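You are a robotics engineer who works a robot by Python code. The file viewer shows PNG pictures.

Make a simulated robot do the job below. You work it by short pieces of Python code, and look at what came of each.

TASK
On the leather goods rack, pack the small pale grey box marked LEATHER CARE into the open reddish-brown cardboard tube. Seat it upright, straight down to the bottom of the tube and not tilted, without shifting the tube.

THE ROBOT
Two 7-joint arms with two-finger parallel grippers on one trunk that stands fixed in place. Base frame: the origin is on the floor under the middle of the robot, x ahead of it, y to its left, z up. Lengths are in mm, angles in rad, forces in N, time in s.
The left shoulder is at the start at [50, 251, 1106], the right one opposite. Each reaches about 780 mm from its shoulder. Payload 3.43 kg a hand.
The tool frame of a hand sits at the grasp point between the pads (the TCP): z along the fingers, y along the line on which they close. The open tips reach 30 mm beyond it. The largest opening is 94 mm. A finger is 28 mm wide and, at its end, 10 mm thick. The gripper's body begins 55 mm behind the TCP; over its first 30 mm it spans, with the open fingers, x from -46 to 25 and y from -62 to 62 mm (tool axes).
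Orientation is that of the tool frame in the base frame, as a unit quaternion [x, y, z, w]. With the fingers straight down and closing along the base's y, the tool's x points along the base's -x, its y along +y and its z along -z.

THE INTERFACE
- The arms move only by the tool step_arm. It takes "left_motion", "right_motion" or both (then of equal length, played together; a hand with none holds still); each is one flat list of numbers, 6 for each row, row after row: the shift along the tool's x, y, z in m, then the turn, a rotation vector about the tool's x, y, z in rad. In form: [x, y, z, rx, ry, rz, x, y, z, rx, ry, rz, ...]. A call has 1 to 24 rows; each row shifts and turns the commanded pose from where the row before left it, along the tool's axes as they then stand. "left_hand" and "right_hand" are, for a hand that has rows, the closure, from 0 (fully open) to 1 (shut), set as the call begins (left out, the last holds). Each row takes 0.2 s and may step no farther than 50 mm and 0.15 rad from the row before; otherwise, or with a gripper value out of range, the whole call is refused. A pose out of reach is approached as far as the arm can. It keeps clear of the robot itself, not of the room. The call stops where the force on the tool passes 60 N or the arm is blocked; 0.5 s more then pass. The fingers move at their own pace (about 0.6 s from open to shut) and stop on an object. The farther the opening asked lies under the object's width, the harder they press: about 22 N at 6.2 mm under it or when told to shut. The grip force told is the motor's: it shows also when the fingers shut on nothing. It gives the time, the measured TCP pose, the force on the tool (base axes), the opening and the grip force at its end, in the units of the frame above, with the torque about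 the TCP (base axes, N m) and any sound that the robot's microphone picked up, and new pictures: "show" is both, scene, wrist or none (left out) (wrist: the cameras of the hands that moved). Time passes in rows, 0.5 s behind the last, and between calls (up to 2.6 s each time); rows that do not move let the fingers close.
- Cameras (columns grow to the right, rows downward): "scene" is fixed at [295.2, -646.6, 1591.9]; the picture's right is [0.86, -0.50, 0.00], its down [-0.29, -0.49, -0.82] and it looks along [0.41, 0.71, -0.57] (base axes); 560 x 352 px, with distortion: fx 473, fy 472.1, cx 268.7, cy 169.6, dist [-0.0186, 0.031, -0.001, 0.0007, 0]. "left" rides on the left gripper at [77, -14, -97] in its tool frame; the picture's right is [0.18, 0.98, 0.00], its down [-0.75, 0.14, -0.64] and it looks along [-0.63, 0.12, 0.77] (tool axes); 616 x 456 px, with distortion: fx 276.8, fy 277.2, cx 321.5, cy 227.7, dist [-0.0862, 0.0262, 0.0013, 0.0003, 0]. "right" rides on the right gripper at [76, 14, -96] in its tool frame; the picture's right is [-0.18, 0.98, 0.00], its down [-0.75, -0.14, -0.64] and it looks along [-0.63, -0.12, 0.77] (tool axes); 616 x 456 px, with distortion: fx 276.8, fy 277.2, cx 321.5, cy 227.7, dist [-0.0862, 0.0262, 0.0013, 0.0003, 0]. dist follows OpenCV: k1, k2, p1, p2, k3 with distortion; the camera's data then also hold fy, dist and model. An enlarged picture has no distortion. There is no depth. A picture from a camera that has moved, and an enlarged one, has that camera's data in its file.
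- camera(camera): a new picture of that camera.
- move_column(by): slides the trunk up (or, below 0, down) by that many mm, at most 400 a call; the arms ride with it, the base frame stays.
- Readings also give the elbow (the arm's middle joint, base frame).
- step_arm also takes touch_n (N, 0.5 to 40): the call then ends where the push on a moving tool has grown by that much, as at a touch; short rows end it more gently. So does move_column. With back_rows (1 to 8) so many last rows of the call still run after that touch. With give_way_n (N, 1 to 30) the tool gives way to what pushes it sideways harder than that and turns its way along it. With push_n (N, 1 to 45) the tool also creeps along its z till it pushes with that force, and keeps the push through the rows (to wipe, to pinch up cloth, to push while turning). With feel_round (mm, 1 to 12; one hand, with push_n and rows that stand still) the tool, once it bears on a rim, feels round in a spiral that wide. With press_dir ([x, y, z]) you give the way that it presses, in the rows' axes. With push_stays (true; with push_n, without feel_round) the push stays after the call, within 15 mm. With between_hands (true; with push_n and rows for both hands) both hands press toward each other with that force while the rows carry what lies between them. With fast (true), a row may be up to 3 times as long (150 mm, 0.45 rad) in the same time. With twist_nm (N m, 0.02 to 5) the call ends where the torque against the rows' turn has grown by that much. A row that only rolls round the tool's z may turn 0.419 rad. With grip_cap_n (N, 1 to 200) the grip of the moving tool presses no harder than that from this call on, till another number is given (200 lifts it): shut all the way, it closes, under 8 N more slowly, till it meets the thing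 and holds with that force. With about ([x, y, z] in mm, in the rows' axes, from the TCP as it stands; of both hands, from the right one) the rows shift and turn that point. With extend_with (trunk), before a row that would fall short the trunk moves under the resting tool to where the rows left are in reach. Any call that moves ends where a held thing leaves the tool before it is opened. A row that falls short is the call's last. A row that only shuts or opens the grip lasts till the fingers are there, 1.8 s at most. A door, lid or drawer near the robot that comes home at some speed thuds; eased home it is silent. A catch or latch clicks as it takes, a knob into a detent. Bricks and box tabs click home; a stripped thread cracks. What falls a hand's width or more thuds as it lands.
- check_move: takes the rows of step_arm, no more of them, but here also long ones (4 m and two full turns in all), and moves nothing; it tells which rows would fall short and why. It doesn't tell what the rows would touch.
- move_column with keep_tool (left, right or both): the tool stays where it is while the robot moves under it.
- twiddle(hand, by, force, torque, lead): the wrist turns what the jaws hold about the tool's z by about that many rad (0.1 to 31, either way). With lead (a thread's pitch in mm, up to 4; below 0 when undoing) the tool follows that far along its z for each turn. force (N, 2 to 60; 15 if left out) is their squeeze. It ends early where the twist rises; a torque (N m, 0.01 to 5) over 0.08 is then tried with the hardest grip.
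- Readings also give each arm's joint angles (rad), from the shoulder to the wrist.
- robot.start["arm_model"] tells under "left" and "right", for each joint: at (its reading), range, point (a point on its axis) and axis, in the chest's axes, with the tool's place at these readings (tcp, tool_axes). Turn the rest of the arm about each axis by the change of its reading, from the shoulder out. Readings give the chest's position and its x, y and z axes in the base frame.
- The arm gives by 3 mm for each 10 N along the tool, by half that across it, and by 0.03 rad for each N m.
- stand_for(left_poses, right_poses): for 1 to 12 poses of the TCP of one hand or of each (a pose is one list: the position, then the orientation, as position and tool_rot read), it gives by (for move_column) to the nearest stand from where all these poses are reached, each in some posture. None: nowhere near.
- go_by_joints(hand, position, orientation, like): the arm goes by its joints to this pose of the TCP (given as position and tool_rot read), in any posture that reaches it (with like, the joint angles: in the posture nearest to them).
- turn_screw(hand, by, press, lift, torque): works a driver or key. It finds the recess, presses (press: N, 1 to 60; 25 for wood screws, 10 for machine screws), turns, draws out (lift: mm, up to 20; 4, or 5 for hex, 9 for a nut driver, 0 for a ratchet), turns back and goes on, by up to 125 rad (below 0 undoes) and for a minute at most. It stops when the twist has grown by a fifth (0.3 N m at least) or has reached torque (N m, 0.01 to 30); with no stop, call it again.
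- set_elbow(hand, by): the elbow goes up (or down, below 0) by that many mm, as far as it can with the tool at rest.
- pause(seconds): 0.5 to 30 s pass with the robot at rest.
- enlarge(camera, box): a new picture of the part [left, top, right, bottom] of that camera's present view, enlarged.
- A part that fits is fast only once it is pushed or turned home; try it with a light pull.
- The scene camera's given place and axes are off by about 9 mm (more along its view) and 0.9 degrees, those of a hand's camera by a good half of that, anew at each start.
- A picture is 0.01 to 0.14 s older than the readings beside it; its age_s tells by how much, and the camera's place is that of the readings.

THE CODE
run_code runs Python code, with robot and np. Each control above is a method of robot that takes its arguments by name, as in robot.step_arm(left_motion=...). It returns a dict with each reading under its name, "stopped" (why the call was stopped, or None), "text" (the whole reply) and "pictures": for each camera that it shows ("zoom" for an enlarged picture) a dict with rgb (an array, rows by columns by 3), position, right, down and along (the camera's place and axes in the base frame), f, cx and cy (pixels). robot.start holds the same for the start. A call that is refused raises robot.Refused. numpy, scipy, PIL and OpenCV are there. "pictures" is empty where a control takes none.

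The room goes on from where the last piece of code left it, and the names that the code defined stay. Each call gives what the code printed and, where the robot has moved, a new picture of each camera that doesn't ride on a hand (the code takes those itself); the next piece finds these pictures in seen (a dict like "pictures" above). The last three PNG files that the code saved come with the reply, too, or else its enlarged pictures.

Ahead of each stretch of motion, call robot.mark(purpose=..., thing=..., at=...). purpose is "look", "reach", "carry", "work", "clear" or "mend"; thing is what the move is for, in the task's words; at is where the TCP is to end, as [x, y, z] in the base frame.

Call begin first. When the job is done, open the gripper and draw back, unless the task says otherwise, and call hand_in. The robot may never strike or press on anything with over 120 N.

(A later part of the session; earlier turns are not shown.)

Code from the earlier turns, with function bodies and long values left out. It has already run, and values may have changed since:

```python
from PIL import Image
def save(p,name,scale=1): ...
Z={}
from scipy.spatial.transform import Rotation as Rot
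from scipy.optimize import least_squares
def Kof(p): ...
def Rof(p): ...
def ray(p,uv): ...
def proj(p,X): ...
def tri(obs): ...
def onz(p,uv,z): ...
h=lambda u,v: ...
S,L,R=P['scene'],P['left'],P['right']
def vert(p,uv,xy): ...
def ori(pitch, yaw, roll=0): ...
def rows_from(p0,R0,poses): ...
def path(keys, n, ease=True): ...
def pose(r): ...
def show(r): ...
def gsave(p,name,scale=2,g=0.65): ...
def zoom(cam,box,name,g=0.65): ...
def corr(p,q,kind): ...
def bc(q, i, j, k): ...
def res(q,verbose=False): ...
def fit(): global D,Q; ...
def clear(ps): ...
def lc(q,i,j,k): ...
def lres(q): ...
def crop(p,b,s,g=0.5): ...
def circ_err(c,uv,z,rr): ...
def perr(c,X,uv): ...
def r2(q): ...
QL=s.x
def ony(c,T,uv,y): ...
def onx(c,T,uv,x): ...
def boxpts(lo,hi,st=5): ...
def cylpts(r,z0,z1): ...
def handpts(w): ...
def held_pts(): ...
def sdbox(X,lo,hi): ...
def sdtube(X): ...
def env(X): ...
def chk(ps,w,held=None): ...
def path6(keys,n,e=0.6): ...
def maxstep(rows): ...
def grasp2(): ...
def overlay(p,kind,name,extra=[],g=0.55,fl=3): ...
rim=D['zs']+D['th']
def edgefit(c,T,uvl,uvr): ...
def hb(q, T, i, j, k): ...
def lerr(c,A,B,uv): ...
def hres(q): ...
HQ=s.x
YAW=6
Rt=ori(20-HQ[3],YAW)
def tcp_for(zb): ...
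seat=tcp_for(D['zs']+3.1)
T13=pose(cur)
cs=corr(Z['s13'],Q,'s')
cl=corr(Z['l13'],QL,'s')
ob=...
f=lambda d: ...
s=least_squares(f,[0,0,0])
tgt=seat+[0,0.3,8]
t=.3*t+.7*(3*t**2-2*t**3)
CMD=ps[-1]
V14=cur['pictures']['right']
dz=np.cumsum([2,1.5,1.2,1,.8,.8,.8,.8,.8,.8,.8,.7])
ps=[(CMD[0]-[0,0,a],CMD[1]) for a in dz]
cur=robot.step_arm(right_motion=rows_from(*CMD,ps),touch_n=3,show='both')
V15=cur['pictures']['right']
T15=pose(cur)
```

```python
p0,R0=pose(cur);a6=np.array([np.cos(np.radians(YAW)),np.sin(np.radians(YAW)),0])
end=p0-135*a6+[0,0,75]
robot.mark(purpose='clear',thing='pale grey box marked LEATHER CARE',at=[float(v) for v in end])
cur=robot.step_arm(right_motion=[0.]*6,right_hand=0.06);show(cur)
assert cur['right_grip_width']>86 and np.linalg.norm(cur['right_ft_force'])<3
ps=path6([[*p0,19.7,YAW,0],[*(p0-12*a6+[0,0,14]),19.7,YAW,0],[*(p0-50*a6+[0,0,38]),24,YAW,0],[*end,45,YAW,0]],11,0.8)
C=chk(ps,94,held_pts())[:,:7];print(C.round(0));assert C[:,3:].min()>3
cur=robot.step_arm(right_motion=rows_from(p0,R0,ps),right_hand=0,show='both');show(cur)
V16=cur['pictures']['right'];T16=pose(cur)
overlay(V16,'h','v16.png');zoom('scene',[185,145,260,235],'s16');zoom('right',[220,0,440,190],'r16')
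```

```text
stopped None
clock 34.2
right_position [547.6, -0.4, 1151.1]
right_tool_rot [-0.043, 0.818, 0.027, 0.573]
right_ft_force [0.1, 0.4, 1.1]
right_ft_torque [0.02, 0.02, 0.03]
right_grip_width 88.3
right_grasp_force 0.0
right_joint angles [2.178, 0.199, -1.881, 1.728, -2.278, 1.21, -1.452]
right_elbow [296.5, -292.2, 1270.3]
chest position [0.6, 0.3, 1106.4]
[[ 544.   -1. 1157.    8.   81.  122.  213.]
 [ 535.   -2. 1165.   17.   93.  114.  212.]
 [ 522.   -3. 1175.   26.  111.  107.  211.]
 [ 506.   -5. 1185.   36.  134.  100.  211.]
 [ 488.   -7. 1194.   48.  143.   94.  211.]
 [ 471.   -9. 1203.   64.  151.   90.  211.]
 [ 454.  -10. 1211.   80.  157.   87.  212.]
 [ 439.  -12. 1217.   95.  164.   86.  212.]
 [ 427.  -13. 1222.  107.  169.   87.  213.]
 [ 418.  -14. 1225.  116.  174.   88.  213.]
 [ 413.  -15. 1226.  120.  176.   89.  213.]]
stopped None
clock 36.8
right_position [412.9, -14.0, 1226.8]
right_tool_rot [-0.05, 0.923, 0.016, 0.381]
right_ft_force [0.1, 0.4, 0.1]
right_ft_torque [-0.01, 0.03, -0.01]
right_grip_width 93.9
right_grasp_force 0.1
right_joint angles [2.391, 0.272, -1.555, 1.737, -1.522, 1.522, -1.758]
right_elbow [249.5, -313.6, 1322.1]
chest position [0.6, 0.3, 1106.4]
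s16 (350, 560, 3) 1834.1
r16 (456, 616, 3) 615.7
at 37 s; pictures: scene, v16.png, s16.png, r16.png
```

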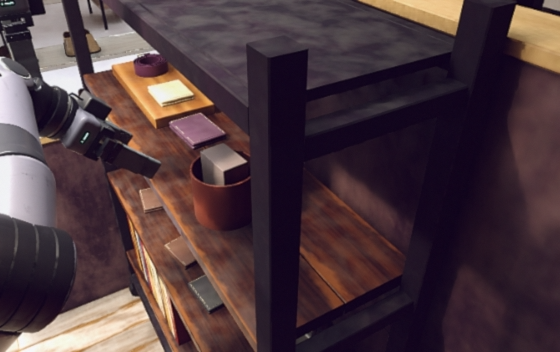

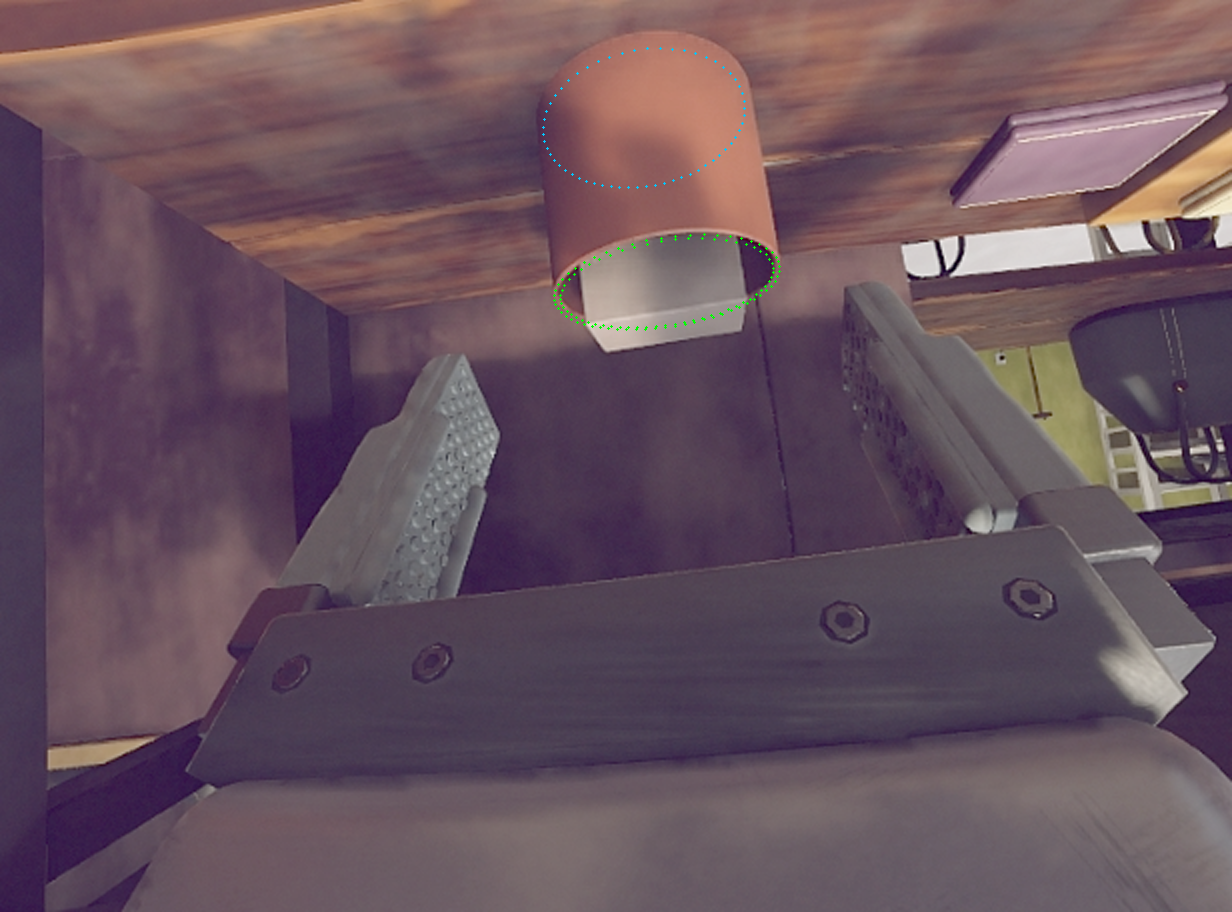

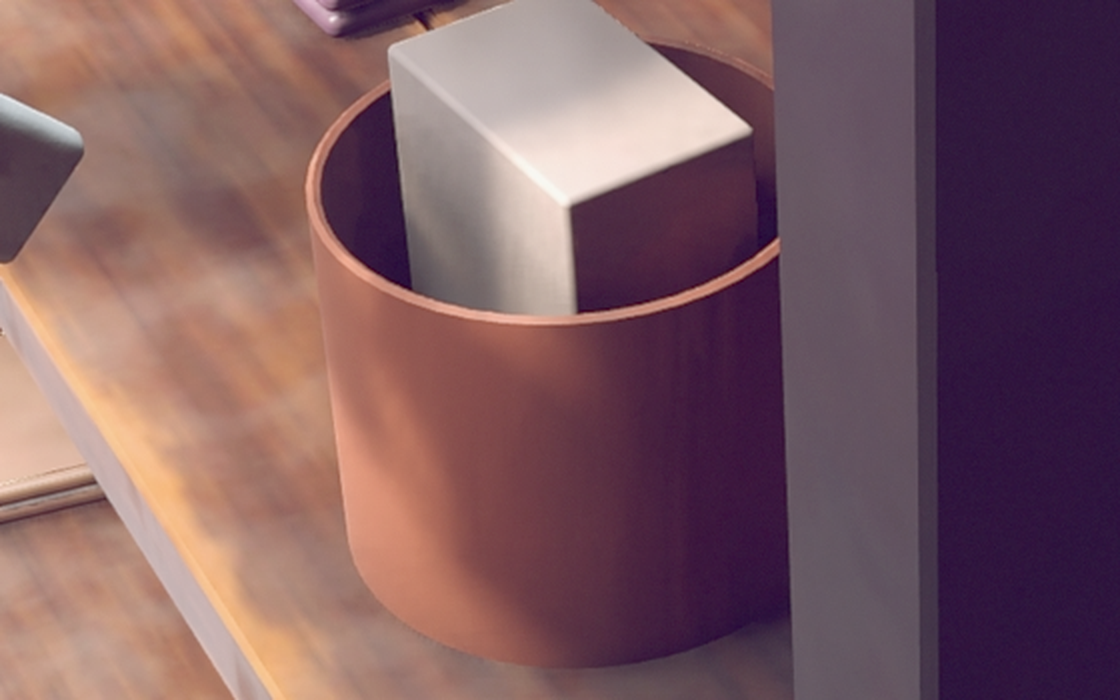

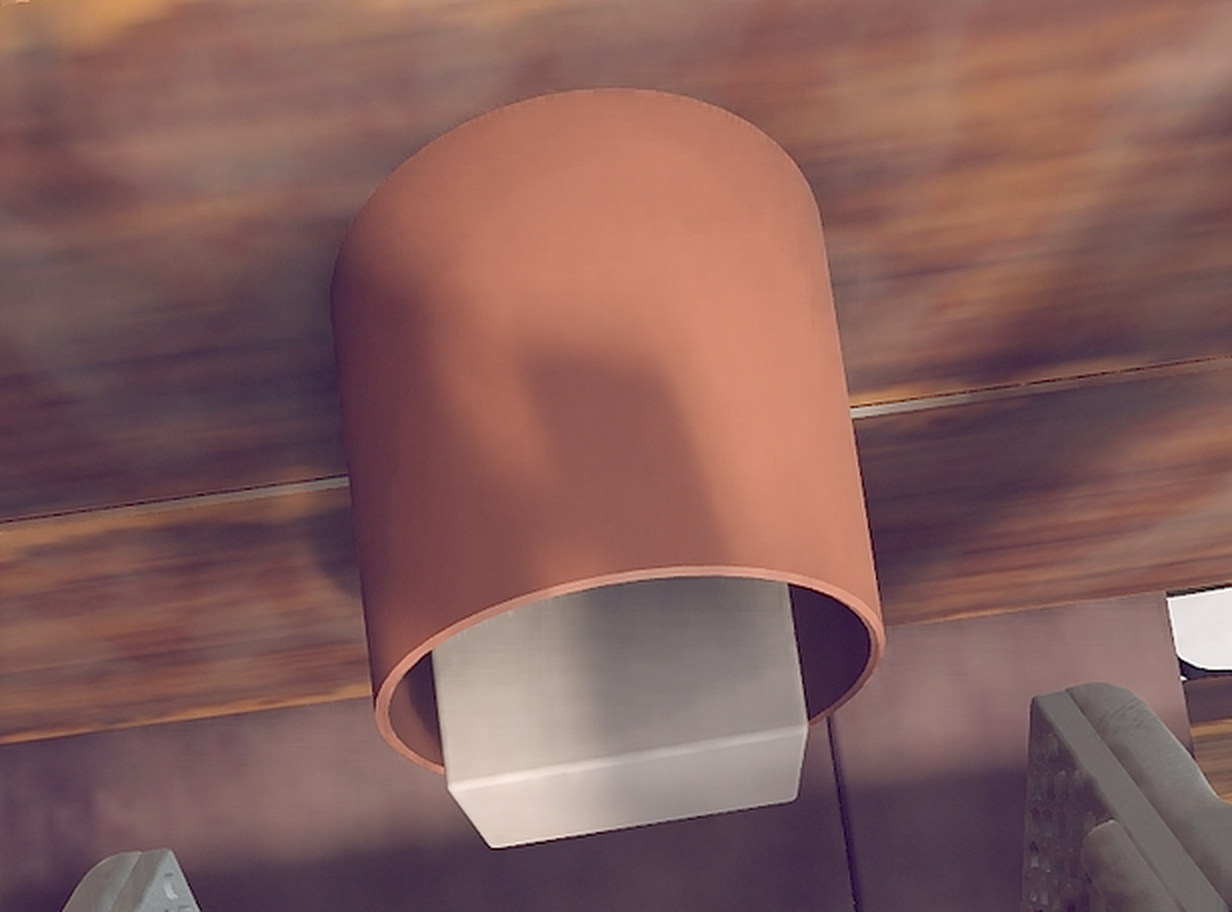

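```python
cs=corr(Z['s16'],Q,'s');cr=corr(Z['r16'],Q,'h')
def fb(q,i,j,k): return q[:3]+Rot.from_euler('zyx',q[3:],degrees=True).apply([i*D['bd']/2,j*D['bw']/2,(k-1)*D['bh']])
ob=[(cs,{(-1,1,1):(387,46),(-1,-1,1):(569,206),(1,-1,1):(754,130)}),(cr,{(-1,-1,1):(447,788),(-1,1,1):(808,724),(1,1,1):(797,800),(1,-1,1):(492,851)})]
def f(q):
    r=[perr(c,fb(q,*i),uv) for c,o in ob for i,uv in o.items()]
    r.append([lerr(c,fb(q,i,j,0),fb(q,i,j,1),uv) for c,i,j,uv in [(cs,-1,1,(412,288)),(cs,-1,-1,(576,312)),(cs,1,-1,(757,250)),(cr,-1,-1,(432,655)),(cr,-1,1,(788,585))]])
    return np.concatenate(r)
s=least_squares(f,[577,1,1148,6,0,0]);print('top centre, yaw, tilts',s.x,'rms',s.fun.std())
print('off axis',s.x[:2]-[D['tx'],D['ty']],'bottom over shelf',s.x[2]-D['bh']-D['zs'])
Image.fromarray(np.clip(abs(Z['ts']['rgb'].astype(float)-Z['s16']['rgb'])*4,0,255).astype(np.uint8)).resize((1120,700)).save('diff.png')
Image.fromarray(np.clip(abs(S['rgb'].astype(float)-cur['pictures']['scene']['rgb'])*4,0,255).astype(np.uint8)).resize((1120,700)).save('diff2.png')
```

```text
top centre, yaw, tilts [ 577.738    0.957 1146.494    6.102   -0.241   -0.161] rms 0.5011139403969448
off axis [ 1.118 -0.698] bottom over shelf 2.1105547121728705
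at 37 s; pictures: diff.png, diff2.png
```

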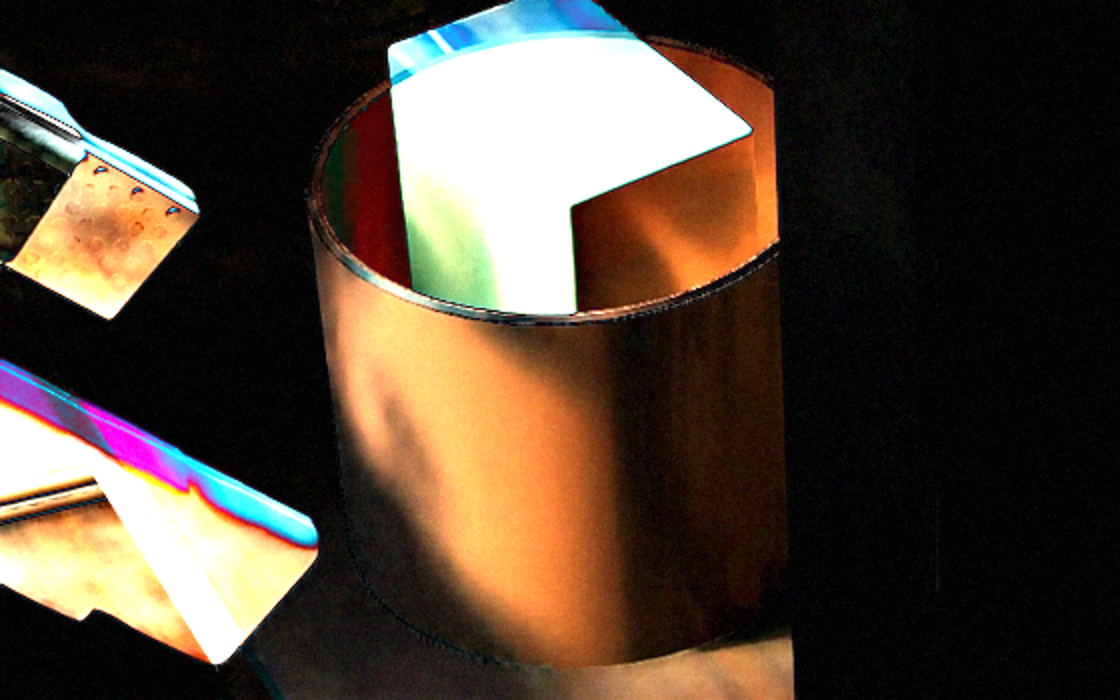

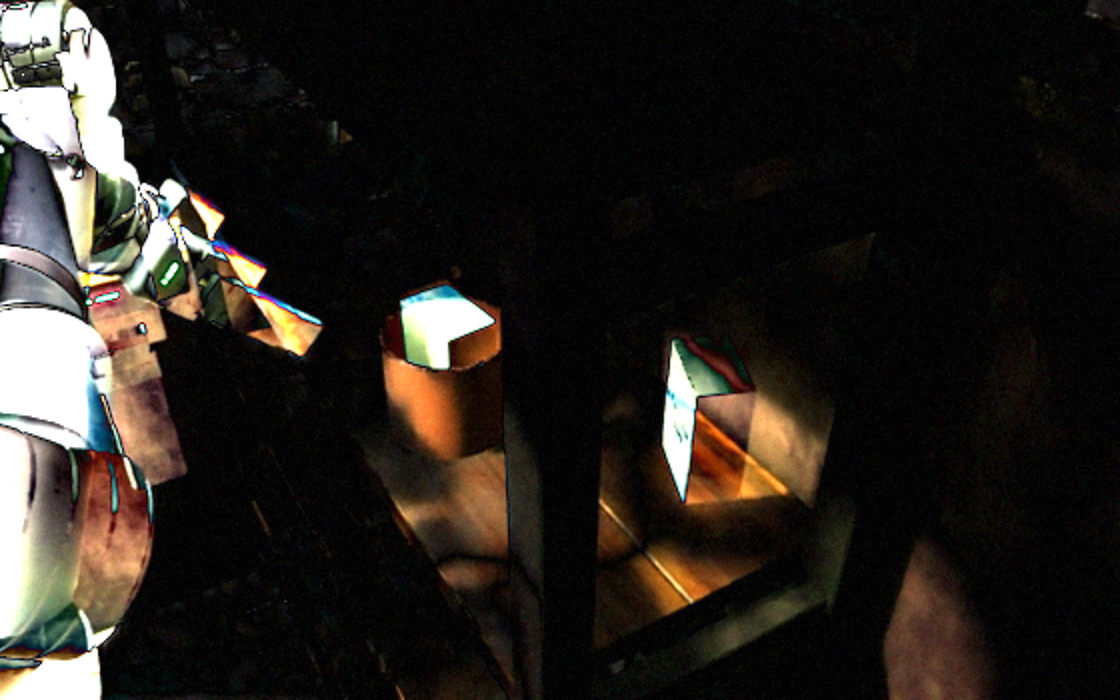

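Request:
hand_in()

```text
Handed in.
```

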